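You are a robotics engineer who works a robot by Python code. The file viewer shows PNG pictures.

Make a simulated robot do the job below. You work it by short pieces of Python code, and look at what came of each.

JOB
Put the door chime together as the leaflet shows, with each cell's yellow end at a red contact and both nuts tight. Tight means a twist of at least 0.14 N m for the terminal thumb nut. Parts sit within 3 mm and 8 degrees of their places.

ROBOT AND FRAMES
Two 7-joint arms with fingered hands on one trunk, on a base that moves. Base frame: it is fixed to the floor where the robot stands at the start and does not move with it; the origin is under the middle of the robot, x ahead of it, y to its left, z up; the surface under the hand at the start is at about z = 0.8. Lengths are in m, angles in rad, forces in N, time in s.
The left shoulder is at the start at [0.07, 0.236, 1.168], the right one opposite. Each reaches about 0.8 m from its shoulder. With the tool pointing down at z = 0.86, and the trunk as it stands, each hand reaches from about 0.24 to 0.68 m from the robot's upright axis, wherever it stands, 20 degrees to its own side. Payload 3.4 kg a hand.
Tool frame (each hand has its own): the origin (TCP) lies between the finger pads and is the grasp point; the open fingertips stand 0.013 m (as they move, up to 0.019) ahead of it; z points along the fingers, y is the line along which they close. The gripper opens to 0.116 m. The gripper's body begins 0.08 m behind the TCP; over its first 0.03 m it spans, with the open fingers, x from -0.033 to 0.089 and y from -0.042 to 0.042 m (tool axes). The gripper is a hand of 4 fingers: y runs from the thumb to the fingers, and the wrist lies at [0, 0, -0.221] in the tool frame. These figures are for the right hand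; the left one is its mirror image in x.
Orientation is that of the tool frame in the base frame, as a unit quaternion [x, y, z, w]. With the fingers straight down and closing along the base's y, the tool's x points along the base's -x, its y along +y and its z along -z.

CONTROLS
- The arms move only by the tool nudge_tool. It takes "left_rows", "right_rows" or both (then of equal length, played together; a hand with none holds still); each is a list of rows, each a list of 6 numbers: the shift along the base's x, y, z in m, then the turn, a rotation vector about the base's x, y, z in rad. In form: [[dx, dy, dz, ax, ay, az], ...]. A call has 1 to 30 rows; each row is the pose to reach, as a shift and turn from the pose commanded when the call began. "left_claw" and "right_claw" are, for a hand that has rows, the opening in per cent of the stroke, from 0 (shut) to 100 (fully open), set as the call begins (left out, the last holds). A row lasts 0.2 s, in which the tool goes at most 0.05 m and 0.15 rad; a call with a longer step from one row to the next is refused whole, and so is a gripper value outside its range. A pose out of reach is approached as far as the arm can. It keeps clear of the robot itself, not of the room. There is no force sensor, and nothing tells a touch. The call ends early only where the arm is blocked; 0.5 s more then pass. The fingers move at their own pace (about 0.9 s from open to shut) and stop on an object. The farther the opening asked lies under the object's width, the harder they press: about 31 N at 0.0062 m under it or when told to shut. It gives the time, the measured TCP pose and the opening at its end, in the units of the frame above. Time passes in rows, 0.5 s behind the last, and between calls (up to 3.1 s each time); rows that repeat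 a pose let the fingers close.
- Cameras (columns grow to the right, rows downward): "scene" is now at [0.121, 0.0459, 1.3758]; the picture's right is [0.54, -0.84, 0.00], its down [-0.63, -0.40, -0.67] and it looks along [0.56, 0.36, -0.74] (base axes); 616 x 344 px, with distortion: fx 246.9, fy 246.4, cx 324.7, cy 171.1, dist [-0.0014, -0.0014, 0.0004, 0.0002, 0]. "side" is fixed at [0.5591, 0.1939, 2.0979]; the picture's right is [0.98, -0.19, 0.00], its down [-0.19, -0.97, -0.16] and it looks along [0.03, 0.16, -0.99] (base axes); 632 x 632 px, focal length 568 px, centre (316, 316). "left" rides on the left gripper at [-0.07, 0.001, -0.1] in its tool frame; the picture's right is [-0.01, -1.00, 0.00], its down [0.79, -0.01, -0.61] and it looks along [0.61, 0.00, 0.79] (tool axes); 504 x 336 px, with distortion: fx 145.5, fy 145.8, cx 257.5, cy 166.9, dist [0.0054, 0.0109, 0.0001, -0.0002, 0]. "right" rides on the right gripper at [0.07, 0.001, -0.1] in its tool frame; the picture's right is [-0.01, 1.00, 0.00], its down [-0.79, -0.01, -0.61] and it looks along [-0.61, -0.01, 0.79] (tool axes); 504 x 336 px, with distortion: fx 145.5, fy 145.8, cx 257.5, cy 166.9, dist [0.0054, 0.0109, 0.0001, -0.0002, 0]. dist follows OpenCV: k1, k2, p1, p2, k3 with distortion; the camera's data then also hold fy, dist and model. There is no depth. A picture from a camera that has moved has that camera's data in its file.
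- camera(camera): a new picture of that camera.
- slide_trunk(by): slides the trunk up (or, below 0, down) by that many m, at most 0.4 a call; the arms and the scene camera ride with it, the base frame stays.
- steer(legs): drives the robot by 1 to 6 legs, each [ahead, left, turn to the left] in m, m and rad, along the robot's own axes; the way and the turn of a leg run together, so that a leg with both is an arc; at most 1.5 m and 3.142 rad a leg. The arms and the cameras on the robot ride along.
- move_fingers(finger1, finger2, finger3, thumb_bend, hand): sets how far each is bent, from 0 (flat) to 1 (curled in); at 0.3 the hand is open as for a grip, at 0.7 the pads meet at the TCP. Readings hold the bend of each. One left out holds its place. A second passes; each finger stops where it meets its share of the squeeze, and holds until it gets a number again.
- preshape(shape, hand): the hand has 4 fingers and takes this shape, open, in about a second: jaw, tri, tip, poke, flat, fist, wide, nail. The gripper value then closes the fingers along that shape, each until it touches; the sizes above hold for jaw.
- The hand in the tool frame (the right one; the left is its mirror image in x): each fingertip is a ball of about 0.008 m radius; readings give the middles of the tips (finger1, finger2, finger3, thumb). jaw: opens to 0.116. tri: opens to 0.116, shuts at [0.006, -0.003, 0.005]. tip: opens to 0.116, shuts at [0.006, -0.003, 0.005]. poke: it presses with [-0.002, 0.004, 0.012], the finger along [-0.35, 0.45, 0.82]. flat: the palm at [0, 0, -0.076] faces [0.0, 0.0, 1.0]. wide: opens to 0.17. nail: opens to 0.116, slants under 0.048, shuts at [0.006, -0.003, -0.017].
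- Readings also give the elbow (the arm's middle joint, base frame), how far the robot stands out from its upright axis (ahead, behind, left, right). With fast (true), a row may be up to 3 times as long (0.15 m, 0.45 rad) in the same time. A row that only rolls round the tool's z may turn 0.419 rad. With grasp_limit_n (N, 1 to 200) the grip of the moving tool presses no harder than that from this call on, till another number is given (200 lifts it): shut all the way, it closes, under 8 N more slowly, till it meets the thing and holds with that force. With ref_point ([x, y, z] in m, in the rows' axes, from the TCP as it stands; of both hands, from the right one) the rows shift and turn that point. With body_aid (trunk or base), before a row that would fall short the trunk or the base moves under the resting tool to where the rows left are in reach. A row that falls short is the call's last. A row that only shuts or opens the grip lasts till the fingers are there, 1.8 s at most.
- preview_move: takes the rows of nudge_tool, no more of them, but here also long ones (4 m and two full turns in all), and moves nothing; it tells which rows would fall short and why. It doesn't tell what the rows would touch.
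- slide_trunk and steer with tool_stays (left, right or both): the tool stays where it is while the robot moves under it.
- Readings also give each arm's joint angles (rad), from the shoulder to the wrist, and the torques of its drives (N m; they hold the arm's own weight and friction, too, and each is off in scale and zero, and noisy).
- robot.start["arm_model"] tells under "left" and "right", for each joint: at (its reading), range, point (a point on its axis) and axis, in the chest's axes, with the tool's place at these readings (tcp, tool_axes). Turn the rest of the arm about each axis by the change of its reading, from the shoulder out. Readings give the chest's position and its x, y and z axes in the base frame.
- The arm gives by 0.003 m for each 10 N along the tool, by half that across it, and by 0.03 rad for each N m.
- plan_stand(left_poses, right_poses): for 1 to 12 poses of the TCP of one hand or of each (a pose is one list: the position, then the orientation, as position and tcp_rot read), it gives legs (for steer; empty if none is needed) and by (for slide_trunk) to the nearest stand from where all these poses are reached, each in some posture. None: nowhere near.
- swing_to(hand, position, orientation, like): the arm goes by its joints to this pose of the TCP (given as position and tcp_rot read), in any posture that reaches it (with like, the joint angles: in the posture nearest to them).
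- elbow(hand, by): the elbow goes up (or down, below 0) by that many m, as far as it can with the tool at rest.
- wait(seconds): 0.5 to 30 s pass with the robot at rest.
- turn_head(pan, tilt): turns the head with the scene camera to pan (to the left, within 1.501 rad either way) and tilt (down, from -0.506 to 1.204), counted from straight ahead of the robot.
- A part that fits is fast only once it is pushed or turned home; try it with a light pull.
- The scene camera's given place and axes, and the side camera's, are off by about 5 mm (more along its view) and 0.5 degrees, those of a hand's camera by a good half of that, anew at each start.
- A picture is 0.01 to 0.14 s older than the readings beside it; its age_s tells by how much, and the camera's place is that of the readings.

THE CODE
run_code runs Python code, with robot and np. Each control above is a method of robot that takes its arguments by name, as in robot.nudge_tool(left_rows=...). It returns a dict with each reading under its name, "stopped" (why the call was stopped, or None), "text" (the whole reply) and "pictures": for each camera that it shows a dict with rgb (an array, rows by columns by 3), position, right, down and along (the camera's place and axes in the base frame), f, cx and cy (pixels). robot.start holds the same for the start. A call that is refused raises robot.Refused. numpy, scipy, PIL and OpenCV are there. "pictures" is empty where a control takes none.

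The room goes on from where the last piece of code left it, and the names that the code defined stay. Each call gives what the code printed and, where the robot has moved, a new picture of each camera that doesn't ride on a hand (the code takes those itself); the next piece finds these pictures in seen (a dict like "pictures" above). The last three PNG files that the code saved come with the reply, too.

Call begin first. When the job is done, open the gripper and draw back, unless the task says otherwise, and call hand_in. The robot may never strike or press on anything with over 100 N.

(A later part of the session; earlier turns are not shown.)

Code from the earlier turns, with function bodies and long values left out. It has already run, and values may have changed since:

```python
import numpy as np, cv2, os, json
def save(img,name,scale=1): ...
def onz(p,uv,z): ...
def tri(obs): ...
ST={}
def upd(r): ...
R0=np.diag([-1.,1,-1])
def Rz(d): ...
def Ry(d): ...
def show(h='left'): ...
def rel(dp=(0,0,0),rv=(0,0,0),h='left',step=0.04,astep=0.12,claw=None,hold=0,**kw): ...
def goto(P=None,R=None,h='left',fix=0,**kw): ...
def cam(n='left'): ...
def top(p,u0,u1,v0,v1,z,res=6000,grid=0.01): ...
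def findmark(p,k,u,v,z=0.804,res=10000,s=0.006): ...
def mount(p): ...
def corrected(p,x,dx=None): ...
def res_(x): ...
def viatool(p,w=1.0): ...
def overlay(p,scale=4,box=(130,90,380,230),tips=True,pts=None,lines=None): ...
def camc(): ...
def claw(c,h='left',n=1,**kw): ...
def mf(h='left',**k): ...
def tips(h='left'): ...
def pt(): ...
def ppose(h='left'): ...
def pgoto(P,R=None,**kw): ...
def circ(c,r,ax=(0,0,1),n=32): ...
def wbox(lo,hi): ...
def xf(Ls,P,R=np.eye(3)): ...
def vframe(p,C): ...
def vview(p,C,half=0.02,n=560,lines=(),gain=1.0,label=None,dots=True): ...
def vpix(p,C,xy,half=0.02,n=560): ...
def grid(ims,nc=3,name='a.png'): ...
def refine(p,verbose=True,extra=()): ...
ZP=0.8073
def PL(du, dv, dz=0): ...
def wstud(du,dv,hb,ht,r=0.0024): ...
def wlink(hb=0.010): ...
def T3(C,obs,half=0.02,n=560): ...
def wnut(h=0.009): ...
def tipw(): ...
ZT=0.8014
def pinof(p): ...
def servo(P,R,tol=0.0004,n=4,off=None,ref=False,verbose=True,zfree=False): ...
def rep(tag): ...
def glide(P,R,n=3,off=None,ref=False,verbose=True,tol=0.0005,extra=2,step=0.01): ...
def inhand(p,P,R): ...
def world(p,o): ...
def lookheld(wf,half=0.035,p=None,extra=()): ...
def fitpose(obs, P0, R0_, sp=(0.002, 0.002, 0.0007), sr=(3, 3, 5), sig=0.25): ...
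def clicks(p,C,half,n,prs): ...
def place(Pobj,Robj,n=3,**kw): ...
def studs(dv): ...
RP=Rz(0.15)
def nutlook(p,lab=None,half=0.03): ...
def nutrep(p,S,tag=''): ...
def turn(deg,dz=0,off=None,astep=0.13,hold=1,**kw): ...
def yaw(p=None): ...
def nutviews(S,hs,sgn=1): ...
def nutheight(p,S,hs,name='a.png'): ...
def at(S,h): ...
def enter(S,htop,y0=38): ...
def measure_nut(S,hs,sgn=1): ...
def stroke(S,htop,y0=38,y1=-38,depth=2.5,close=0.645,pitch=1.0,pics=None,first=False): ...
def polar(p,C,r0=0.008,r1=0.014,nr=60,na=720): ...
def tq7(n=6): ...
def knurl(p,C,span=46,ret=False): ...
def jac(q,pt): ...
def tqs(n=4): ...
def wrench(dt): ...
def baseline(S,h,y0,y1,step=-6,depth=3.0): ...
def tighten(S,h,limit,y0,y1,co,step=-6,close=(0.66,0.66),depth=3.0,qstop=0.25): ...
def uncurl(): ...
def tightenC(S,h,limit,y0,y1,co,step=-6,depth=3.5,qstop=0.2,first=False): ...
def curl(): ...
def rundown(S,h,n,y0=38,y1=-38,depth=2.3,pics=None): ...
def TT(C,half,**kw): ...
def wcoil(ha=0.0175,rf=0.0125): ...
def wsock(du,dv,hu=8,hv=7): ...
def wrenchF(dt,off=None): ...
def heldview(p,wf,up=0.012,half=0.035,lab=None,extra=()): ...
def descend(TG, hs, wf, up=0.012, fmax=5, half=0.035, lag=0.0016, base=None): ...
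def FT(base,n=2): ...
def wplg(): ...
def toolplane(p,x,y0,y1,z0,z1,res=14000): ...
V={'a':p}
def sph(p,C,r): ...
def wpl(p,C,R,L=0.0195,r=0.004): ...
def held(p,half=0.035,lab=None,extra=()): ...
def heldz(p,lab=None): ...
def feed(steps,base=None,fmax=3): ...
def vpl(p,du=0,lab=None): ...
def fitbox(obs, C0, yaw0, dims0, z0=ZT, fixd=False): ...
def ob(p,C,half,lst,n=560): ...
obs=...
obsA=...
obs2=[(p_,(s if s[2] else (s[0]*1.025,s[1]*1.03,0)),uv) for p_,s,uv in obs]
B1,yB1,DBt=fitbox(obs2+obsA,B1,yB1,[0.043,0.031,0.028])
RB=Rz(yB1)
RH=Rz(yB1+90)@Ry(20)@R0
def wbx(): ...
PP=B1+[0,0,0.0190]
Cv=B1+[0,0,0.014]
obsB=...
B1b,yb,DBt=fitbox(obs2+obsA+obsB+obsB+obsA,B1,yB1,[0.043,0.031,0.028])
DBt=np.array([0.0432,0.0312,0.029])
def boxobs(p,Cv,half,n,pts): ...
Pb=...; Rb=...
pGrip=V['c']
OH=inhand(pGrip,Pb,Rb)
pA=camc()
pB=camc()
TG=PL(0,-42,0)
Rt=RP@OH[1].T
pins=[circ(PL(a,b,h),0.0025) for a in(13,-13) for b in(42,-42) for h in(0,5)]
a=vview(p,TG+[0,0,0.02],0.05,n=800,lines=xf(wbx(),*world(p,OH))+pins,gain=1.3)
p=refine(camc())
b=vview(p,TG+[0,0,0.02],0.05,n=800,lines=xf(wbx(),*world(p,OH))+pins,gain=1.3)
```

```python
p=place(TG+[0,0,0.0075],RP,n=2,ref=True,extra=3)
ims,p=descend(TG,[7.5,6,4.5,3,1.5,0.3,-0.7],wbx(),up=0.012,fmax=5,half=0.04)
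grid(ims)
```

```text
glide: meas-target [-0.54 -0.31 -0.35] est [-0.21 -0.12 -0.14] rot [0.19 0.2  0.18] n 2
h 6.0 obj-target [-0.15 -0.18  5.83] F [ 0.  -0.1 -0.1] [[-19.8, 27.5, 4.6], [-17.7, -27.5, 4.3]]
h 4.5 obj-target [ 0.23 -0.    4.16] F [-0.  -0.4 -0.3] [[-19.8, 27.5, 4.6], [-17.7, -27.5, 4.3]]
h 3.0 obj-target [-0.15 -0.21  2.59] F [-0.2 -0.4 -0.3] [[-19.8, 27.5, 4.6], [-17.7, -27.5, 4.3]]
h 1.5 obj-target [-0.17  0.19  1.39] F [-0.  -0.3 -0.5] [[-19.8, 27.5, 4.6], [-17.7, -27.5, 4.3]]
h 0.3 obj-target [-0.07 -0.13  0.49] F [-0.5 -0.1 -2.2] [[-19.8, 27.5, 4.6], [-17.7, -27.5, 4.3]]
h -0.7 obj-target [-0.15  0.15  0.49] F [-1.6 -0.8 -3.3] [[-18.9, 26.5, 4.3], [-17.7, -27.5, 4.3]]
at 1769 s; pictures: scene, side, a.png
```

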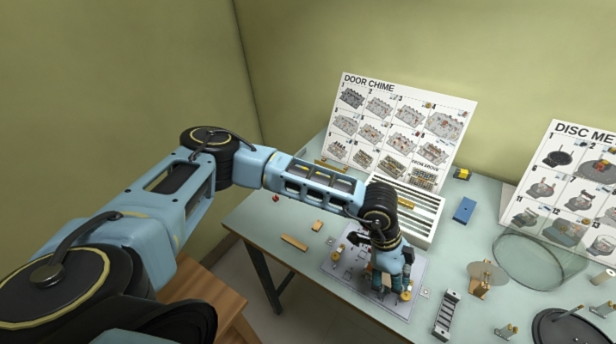

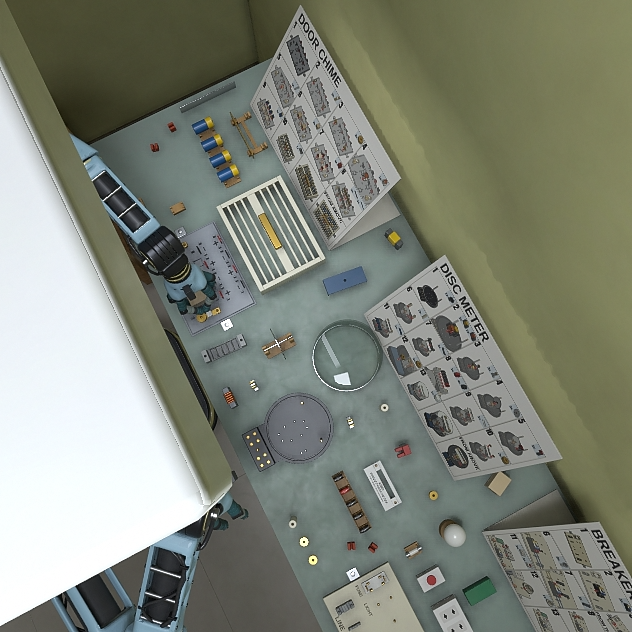

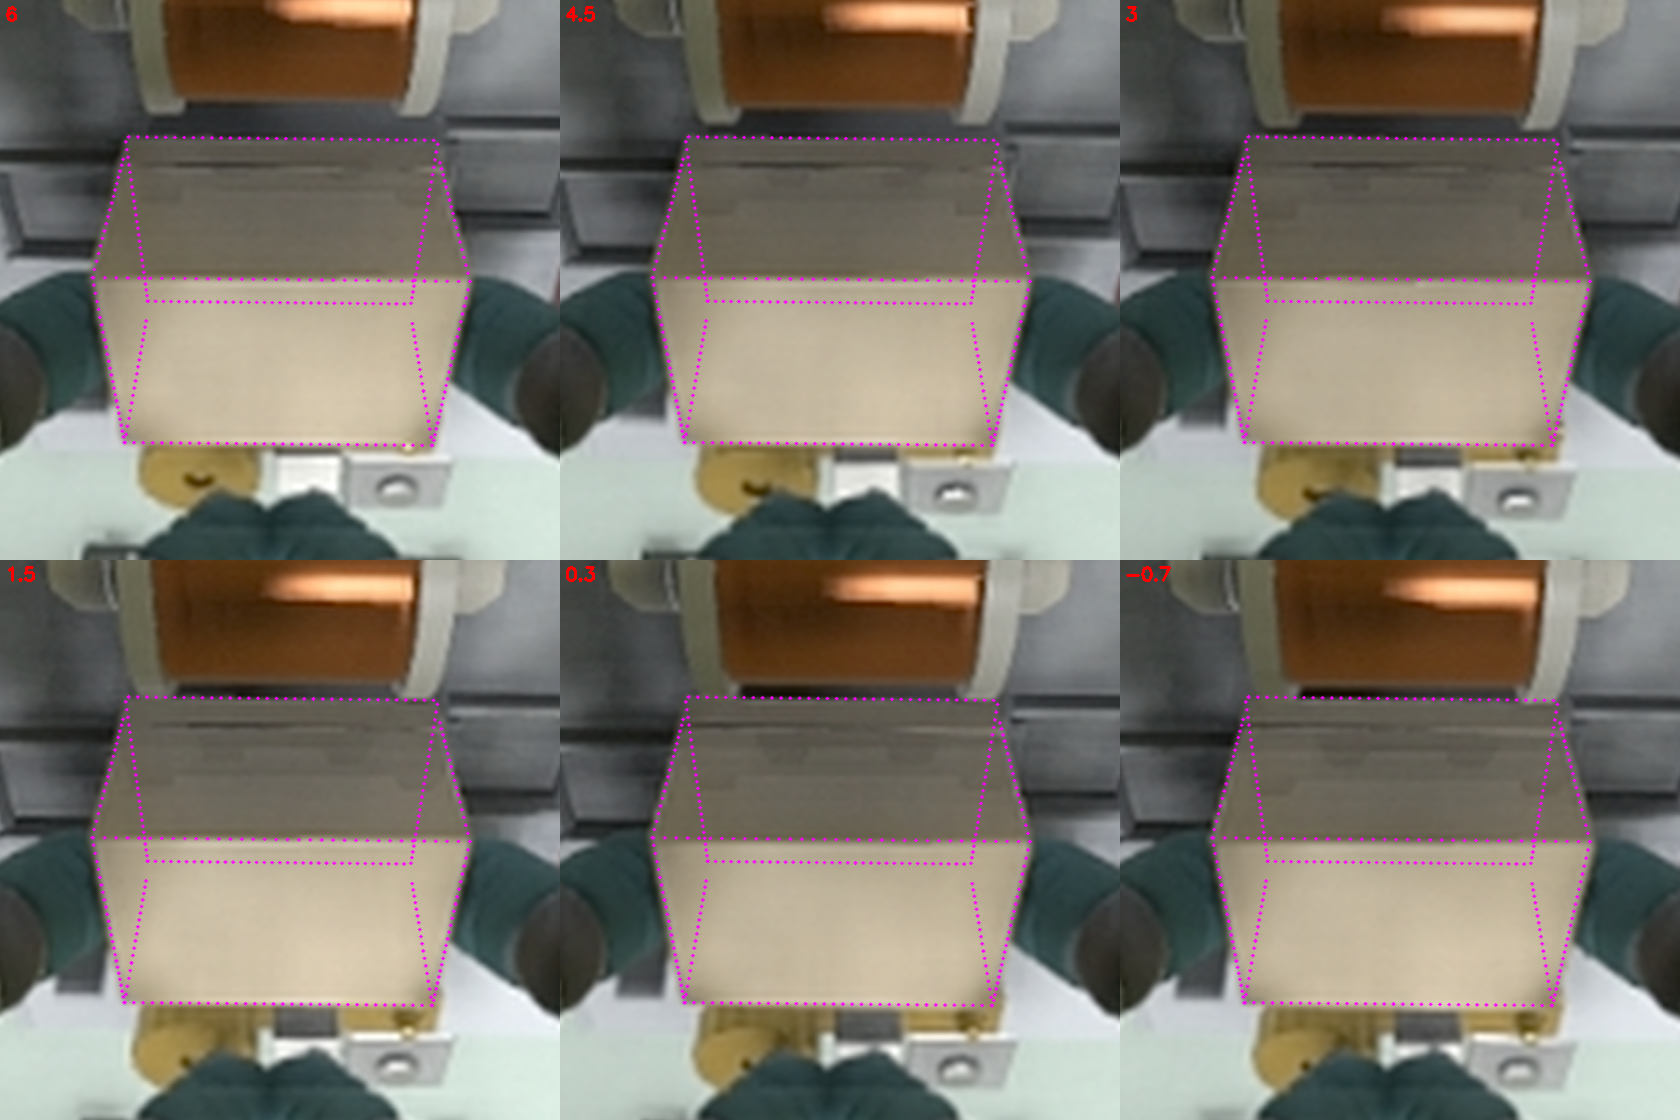

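```python
def st(lab,TG,base):
    F=FT(base);p=refine(camc(),False);C,Rr=world(p,OH)
    print(lab,'obj-target',((C-TG)*1000).round(2),'F',F.round(1),(tips()[[0,3]]*1000).round(1).tolist());return p,F
rel([0,0,0.0015],step=0.001,hold=1)
B0=tqs(3)
claw(0,n=2,grasp_limit_n=24)
ims=[]
for k in range(6):
    rel([0,0,-0.0013],step=0.001,hold=1);p,F=st('push%d'%k,TG,B0)
    ims.append(vview(p,TG+[0,0,0.012],0.04,lines=xf(wbx(),TG,RP),gain=1.3,label=k))
    if -F[2]>12:break
grid(ims)
```

```text
push0 obj-target [0.13 0.08 0.36] F [-2.3 -1.  -3.6] [[-18.9, 26.5, 4.3], [-18.1, -26.0, 3.7]]
push1 obj-target [0.08 0.13 0.3 ] F [-1.8 -0.9 -5.9] [[-18.9, 26.5, 4.3], [-18.1, -26.0, 3.7]]
push2 obj-target [0.09 0.11 0.12] F [-1.6 -0.9 -8.5] [[-18.9, 26.5, 4.3], [-18.1, -26.0, 3.7]]
push3 obj-target [-0.05 -0.07 -0.17] F [ -2.2  -1.7 -11.1] [[-18.9, 26.5, 4.3], [-17.5, -27.0, 4.0]]
push4 obj-target [ 0.47 -0.22 -0.79] F [ -1.3  -1.  -13.3] [[-18.9, 26.5, 4.3], [-18.4, -26.9, 3.7]]
at 1778 s; pictures: scene, side, a.png
```

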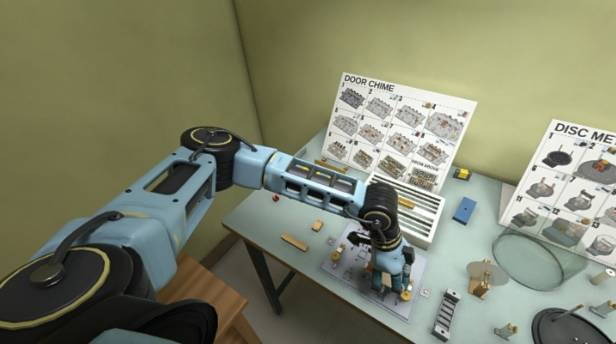

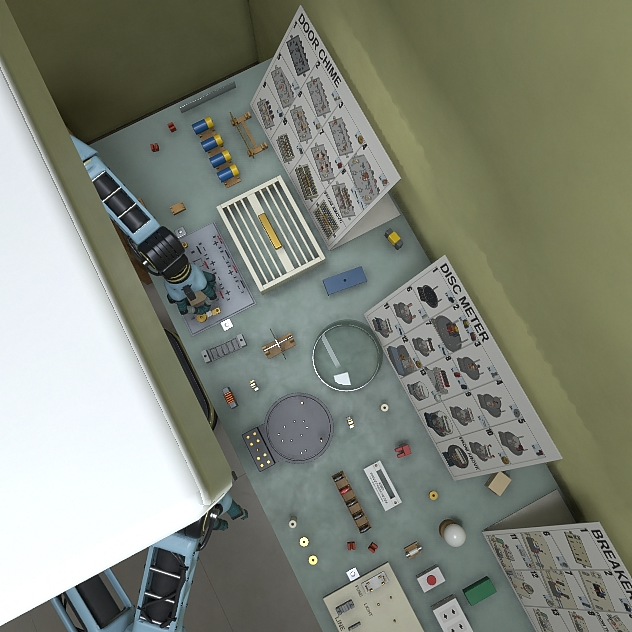

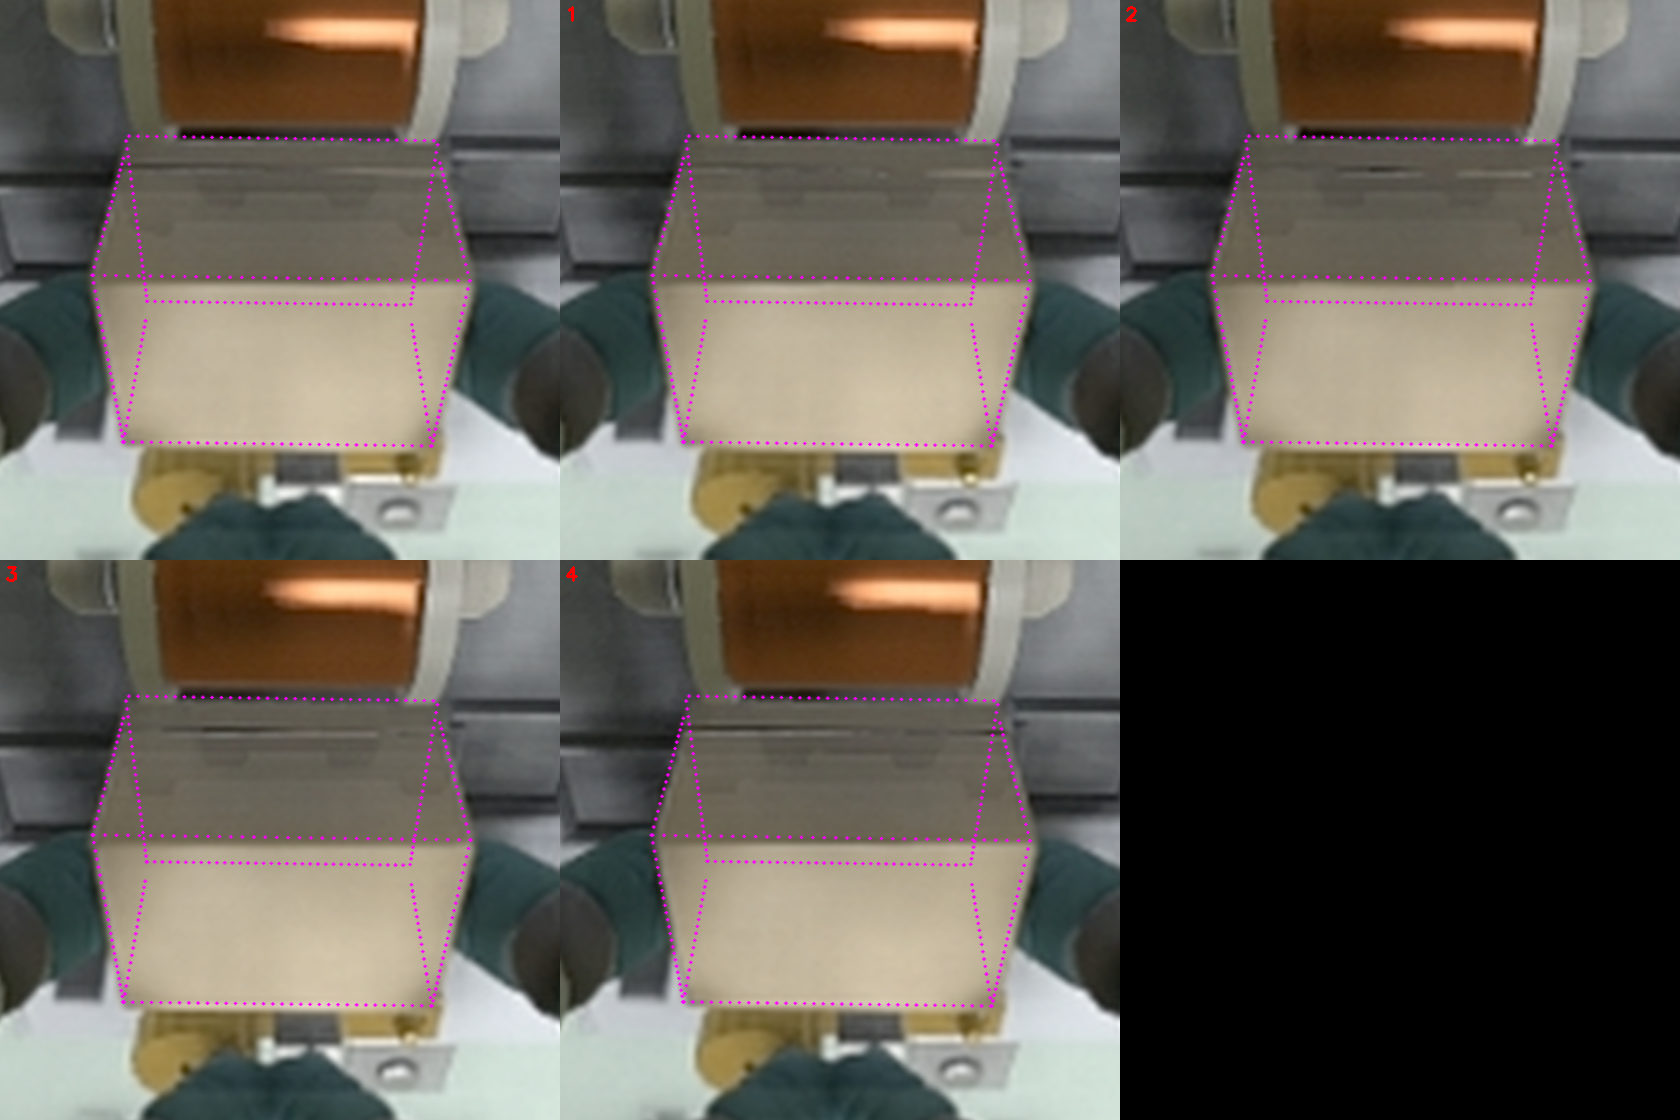

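```python
ims=[]
for k,dz in enumerate((5.5,1.2,1.0)):
    rel([0,0,dz/1000],step=0.002,hold=1);p,F=st('up%d'%k,TG,B0)
    ims.append(vview(p,TG+[0,0,0.012],0.04,lines=xf(wbx(),TG,RP),gain=1.3,label=k))
    if F[2]>2:break
grid(ims)
```

```text
up0 obj-target [ 0.18 -0.14  0.15] F [-1.6 -1.1 -2.5] [[-18.9, 26.5, 4.3], [-18.1, -27.0, 4.4]]
up1 obj-target [ 0.6  -0.43 -0.  ] F [-2.4 -0.7  1.2] [[-18.9, 26.5, 4.3], [-18.1, -27.0, 4.4]]
up2 obj-target [ 0.33 -0.3   0.35] F [-2.3 -1.   1.8] [[-18.9, 26.5, 4.3], [-18.1, -27.0, 4.4]]
at 1781 s; pictures: scene, side, a.png
```

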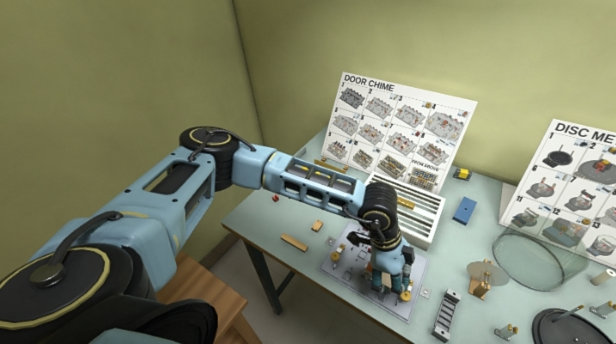

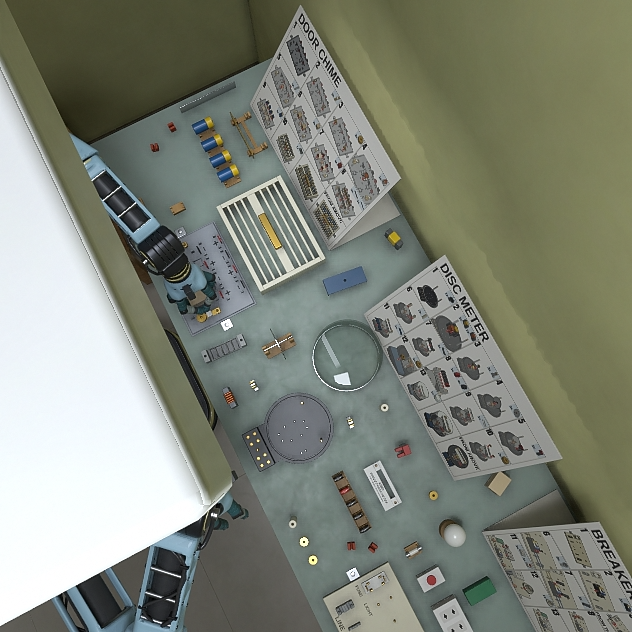

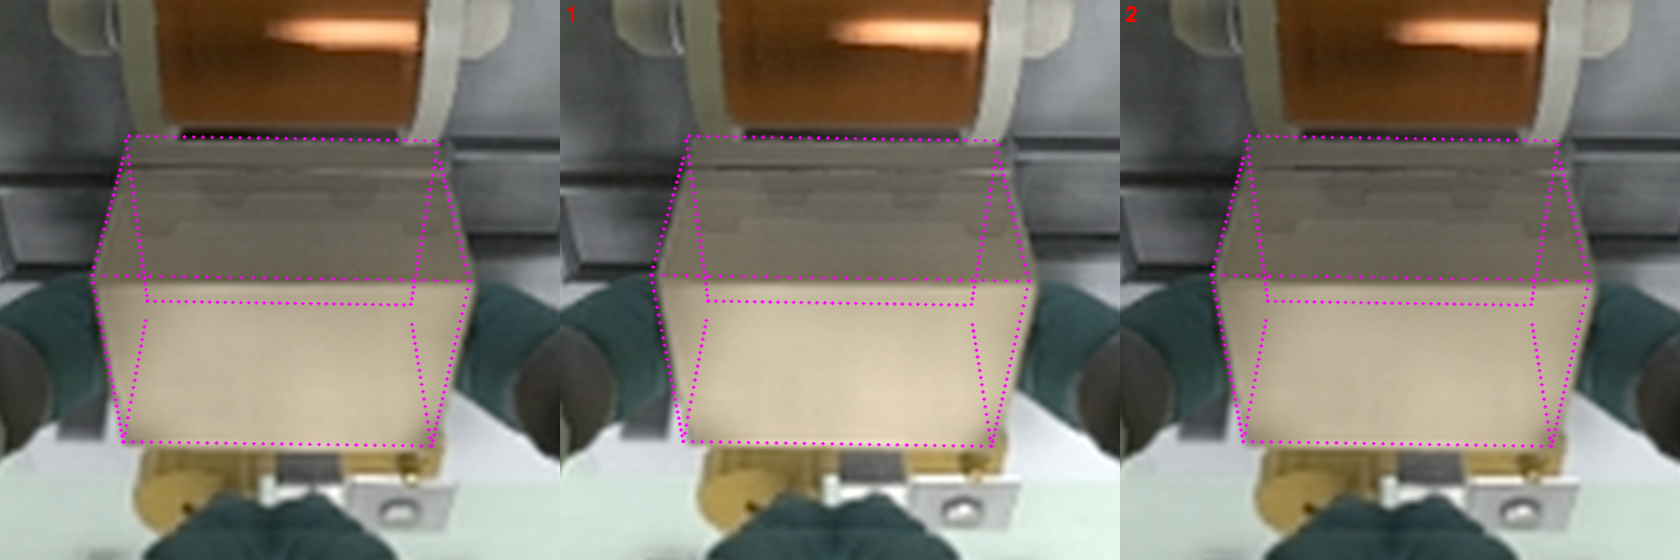

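```python
rel([0,0,-0.0018],step=0.002,hold=1)
claw(44,n=3);pt()
rel([0,0,0.02],step=0.005);rel([0,0,0.08],step=0.03)
p=refine(camc());save(top(p,0.40,0.58,0.30,0.54,ZP+0.029,res=4000),'a.png')
ps=cam('side')
for px in [(499,483),(352,546),(373,547)]: print(onz(ps,px,0.815).round(4))
save(top(ps,0.36,0.95,-0.55,0.30,0.81,res=1800,grid=0.05),'b.png')
print(ST['robot x, y, heading'],ST['stands out'],ST['trunk travel left (down, up)'])
```

```text
0.0513 [0.52, 0.53, 0.53, 0.52] [[-19.5, 33.2, 4.1], [18.7, 32.4, 4.2], [19.0, -33.4, 5.9], [-18.1, -34.0, 4.4]]
refine 4 [-0.34 -0.33  0.27] [-0.06  0.02  0.01]
[ 0.8705 -0.3039  0.815 ]
[ 0.5239 -0.2715  0.815 ]
[ 0.563  -0.2941  0.815 ]
[-0.0377, 0.3323, 0.291] [0.467, 0.263, 0.452, 0.572] [-0.677, 0.263]
at 1786 s; pictures: scene, side, a.png, b.png
```

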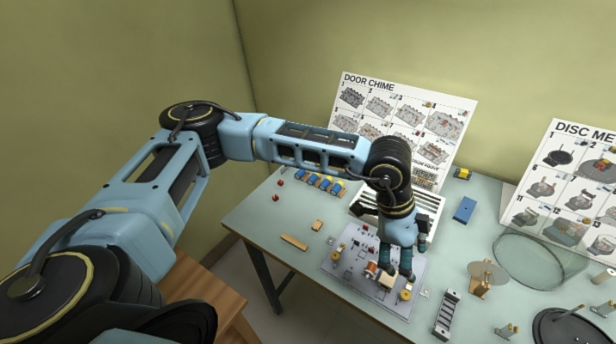

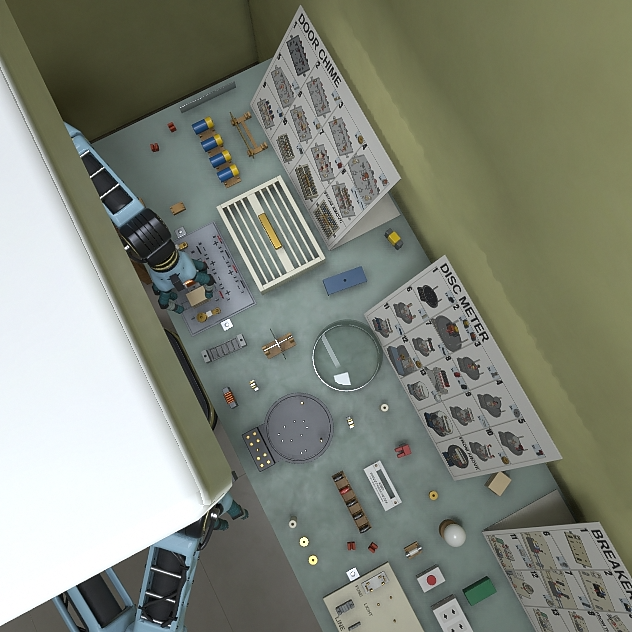

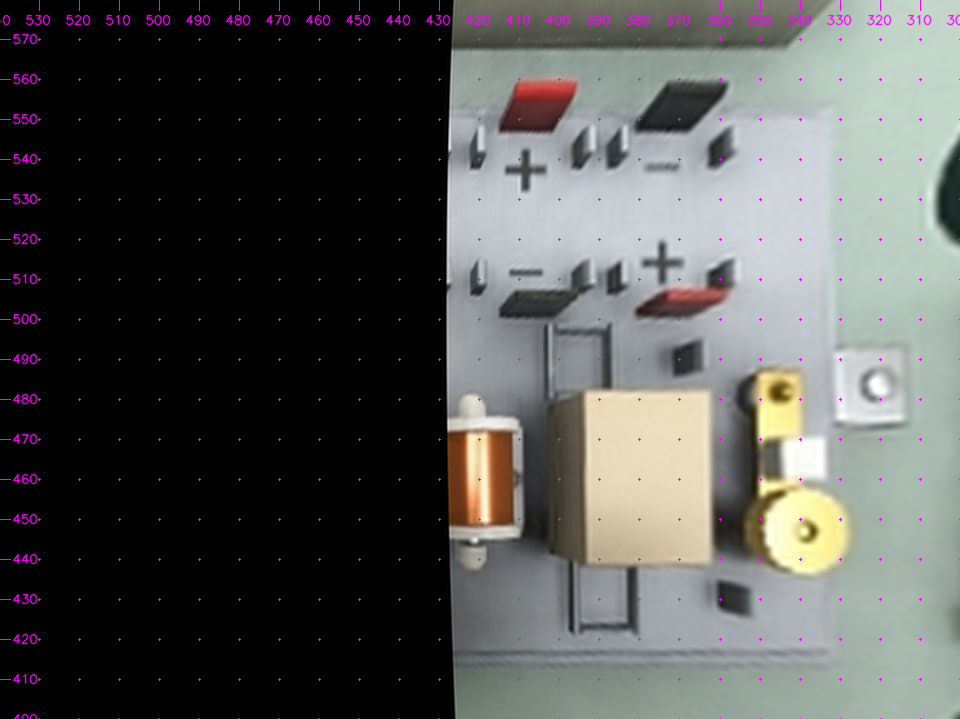

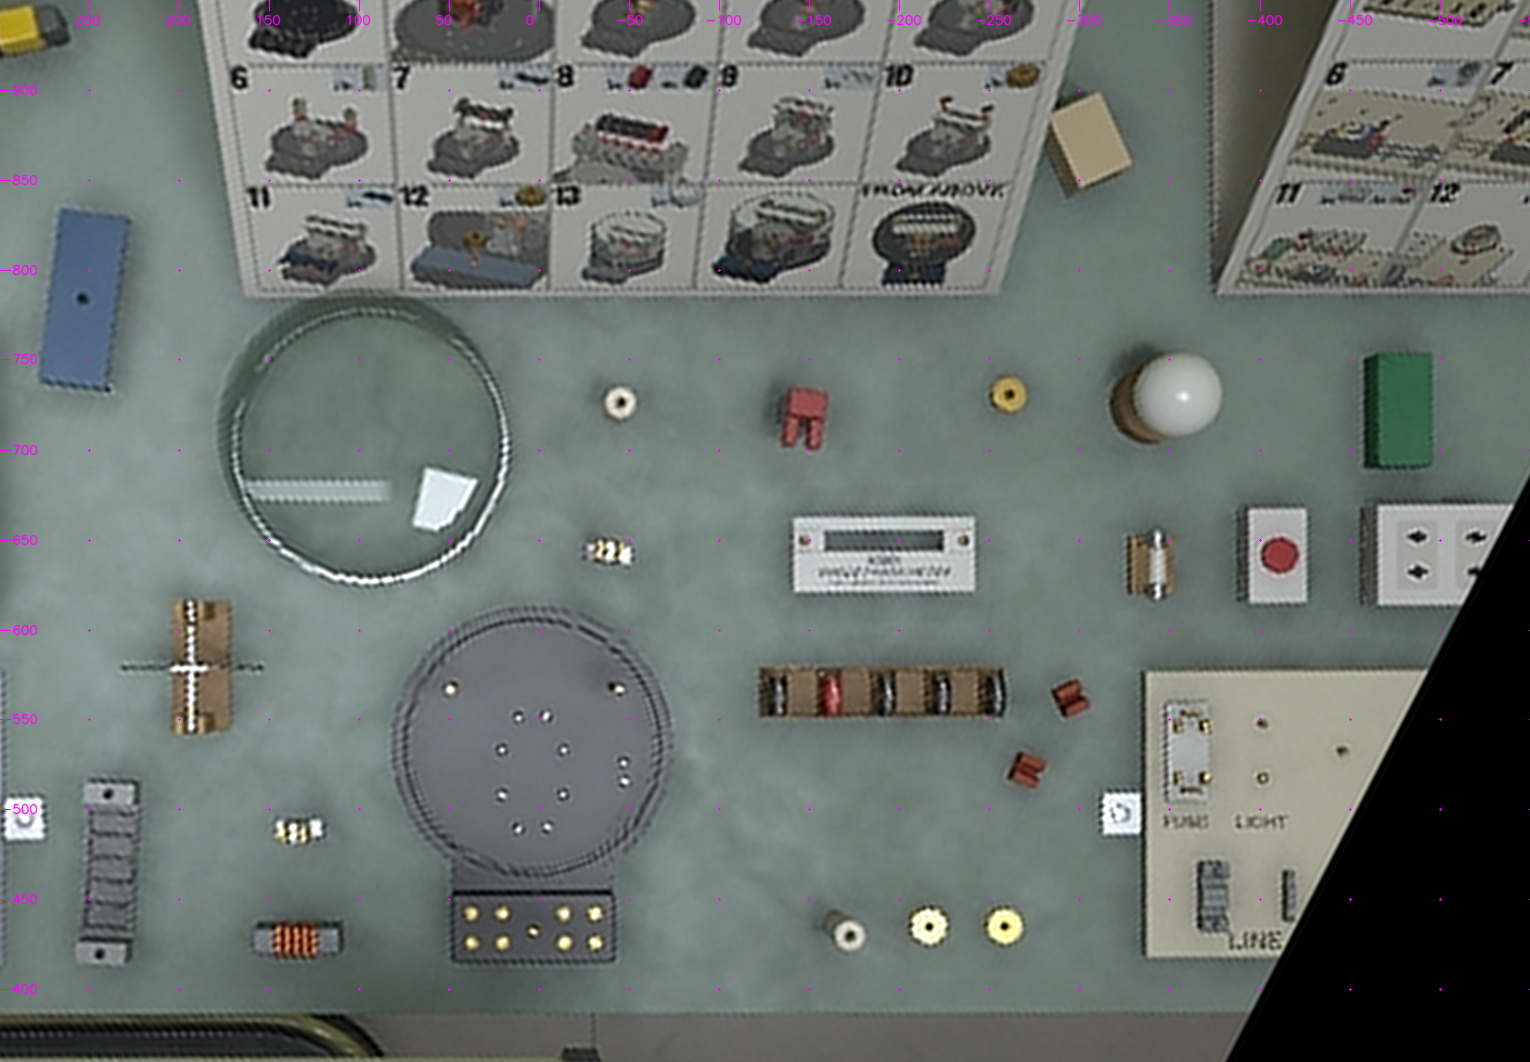

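```python
pgoto([0.42,0.48,1.0],Rz(0)@R0)
upd(robot.turn_head(pan=-0.7,tilt=0.55));s1=cam('scene')
upd(robot.turn_head(pan=-1.45,tilt=0.95));s2=cam('scene')
upd(robot.turn_head(pan=-0.2,tilt=1.2));s3=cam('scene')
save(s1['rgb'],'a.png',2.5);save(s2['rgb'],'b.png',2.5);save(s3['rgb'],'c.png',2.5)
print(s1['position'],ST['chest position'],ST['right_elbow'],ST['right_position'])
```

```text
[0.1827 0.2681 1.4044] [-0.0341, 0.3313, 1.1711] [0.2154, -0.1215, 1.2001] [0.3649, 0.1058, 1.1201]
at 1794 s; pictures: scene, side, a.png, b.png, c.png
```

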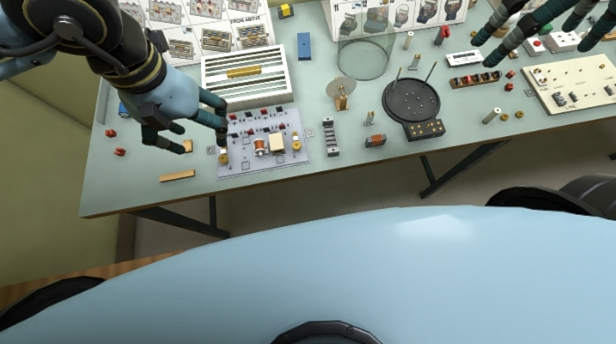

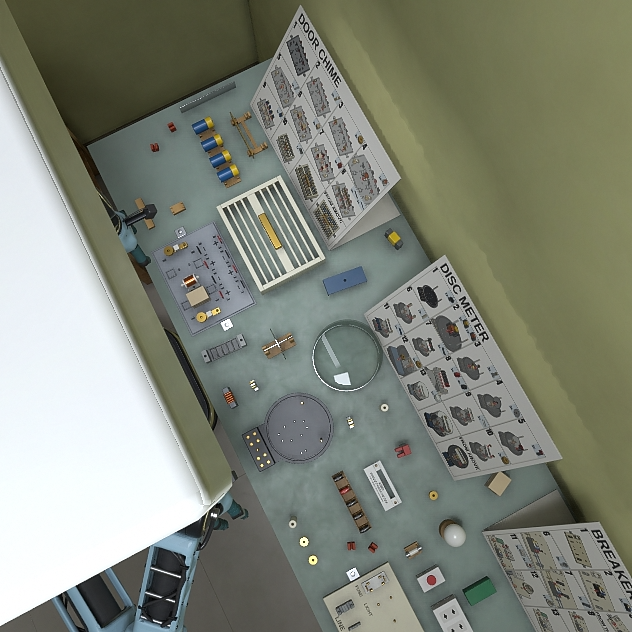

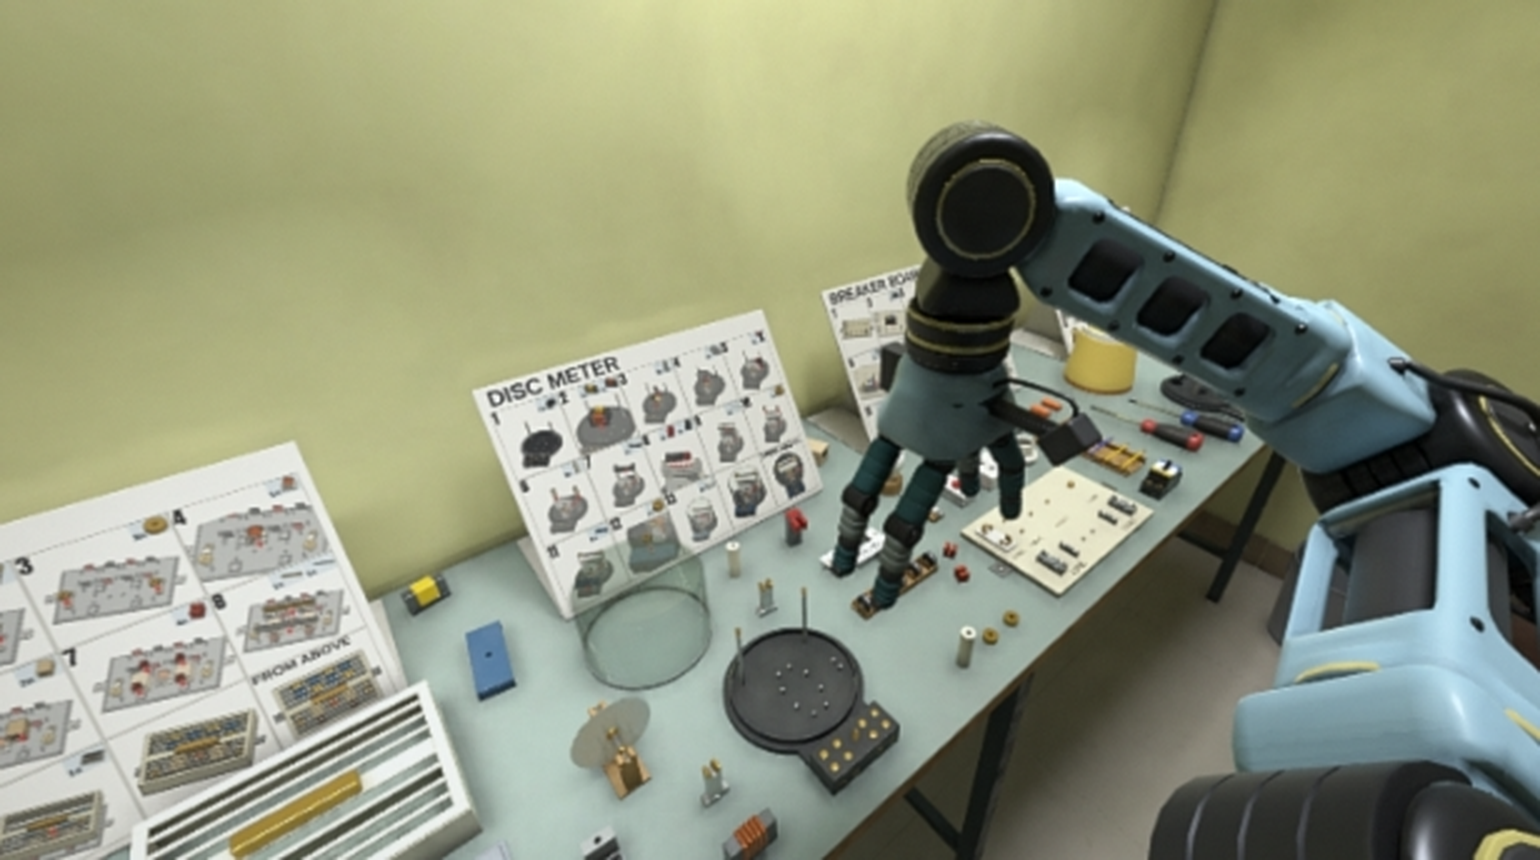

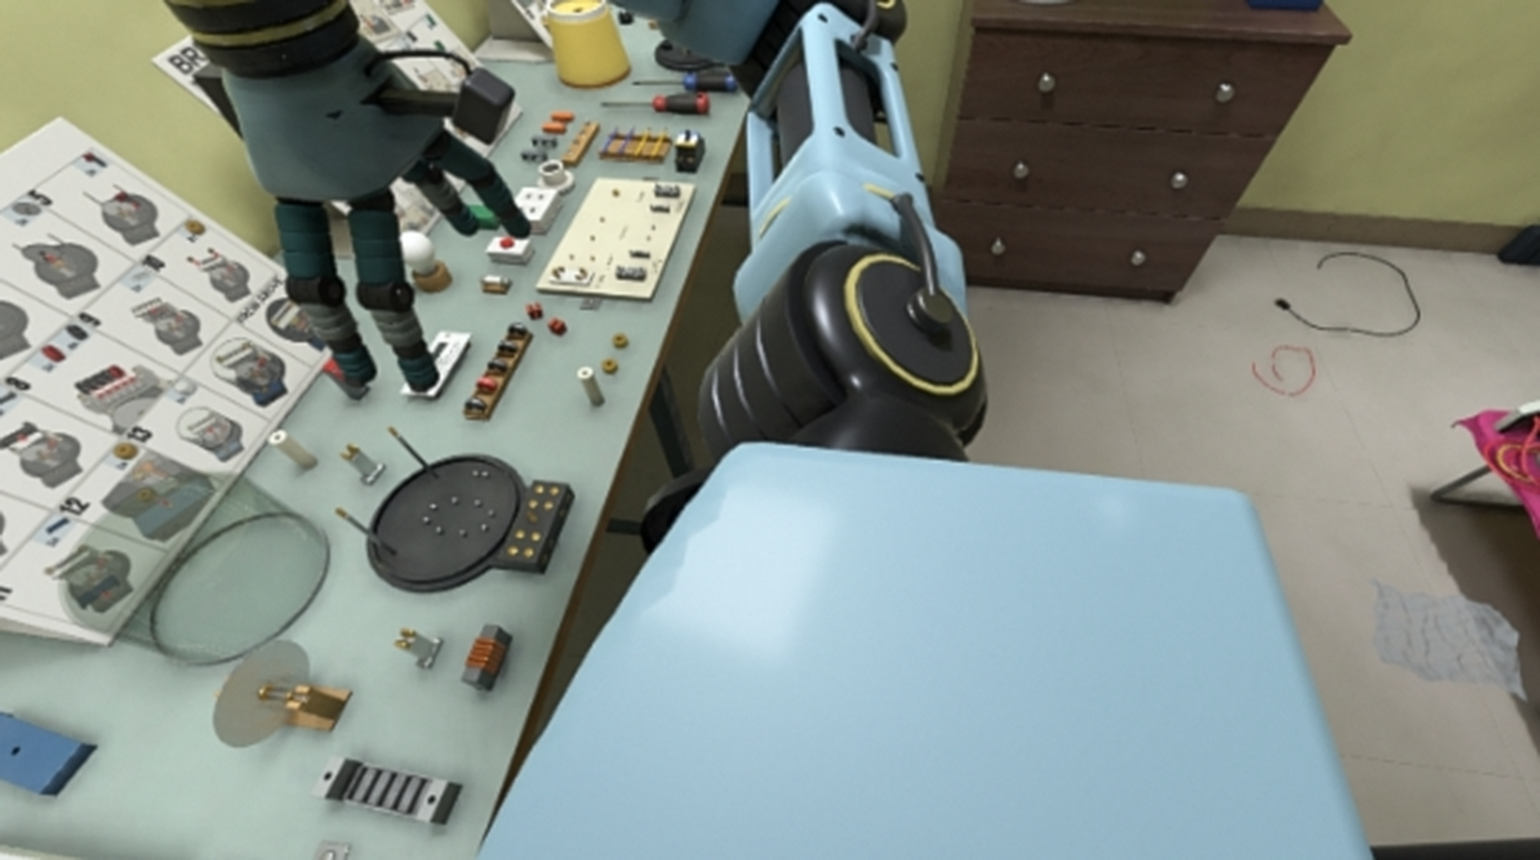

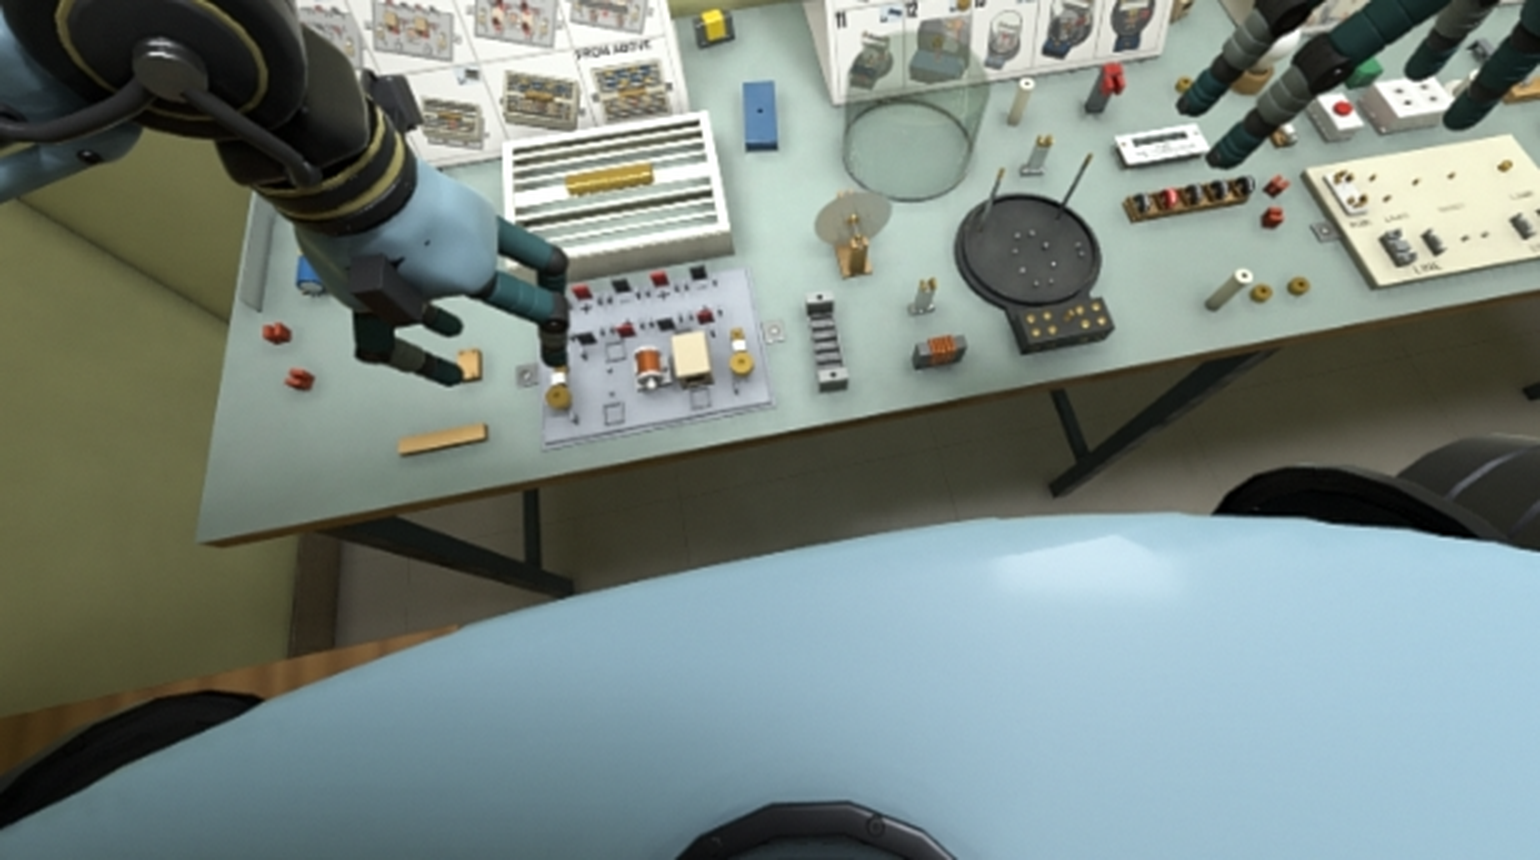

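```python
print('leg foot',onz(s3,(1055/2.5,492/2.5),0.0).round(3),'left leg',onz(s3,(565/2.5,590/2.5),0.0).round(3))
print('dresser',onz(s2,(1172/2.5,302/2.5),0).round(3),onz(s2,(965/2.5,290/2.5),0).round(3),'chair',onz(s2,(1435/2.5,498/2.5),0).round(3))
ps=cam('side')
print('DM top right',tri([(s1,(762/2.5,311/2.5)),(ps,(562,462))]))
print('DM bottom right',tri([(s1,(821/2.5,488/2.5)),(ps,(450,479))]))
print('BR top left',tri([(s1,(822/2.5,293/2.5)),(ps,(599,522))]))
print('BR bottom left',onz(ps,(483,532),ZT))
pgoto([0.40,0.42,1.0],Ry(15)@R0)
p=camc();save(p['rgb'],'a.png',3)
save(ps['rgb'][420:600,420:632],'b.png',6)
```

```text
leg foot [ 0.418 -0.294  0.   ] left leg [0.418 0.804 0.   ]
dresser [-0.847 -1.353  0.   ] [-0.19  -1.327  0.   ] chair [-1.357 -0.696  0.   ]
DM top right (array([ 0.9369, -0.2617,  1.0553]), [[0.3, -0.0], [0.0, -0.6]])
DM bottom right (array([ 0.7806, -0.2498,  0.8055]), [[-0.2, 0.0], [-0.0, 0.4]])
BR top left (array([ 0.9384, -0.3818,  1.057 ]), [[-0.6, 0.1], [-0.1, 1.6]])
BR bottom left [ 0.7903 -0.3806  0.8014]
at 1796 s; pictures: scene, side, a.png, b.png
```

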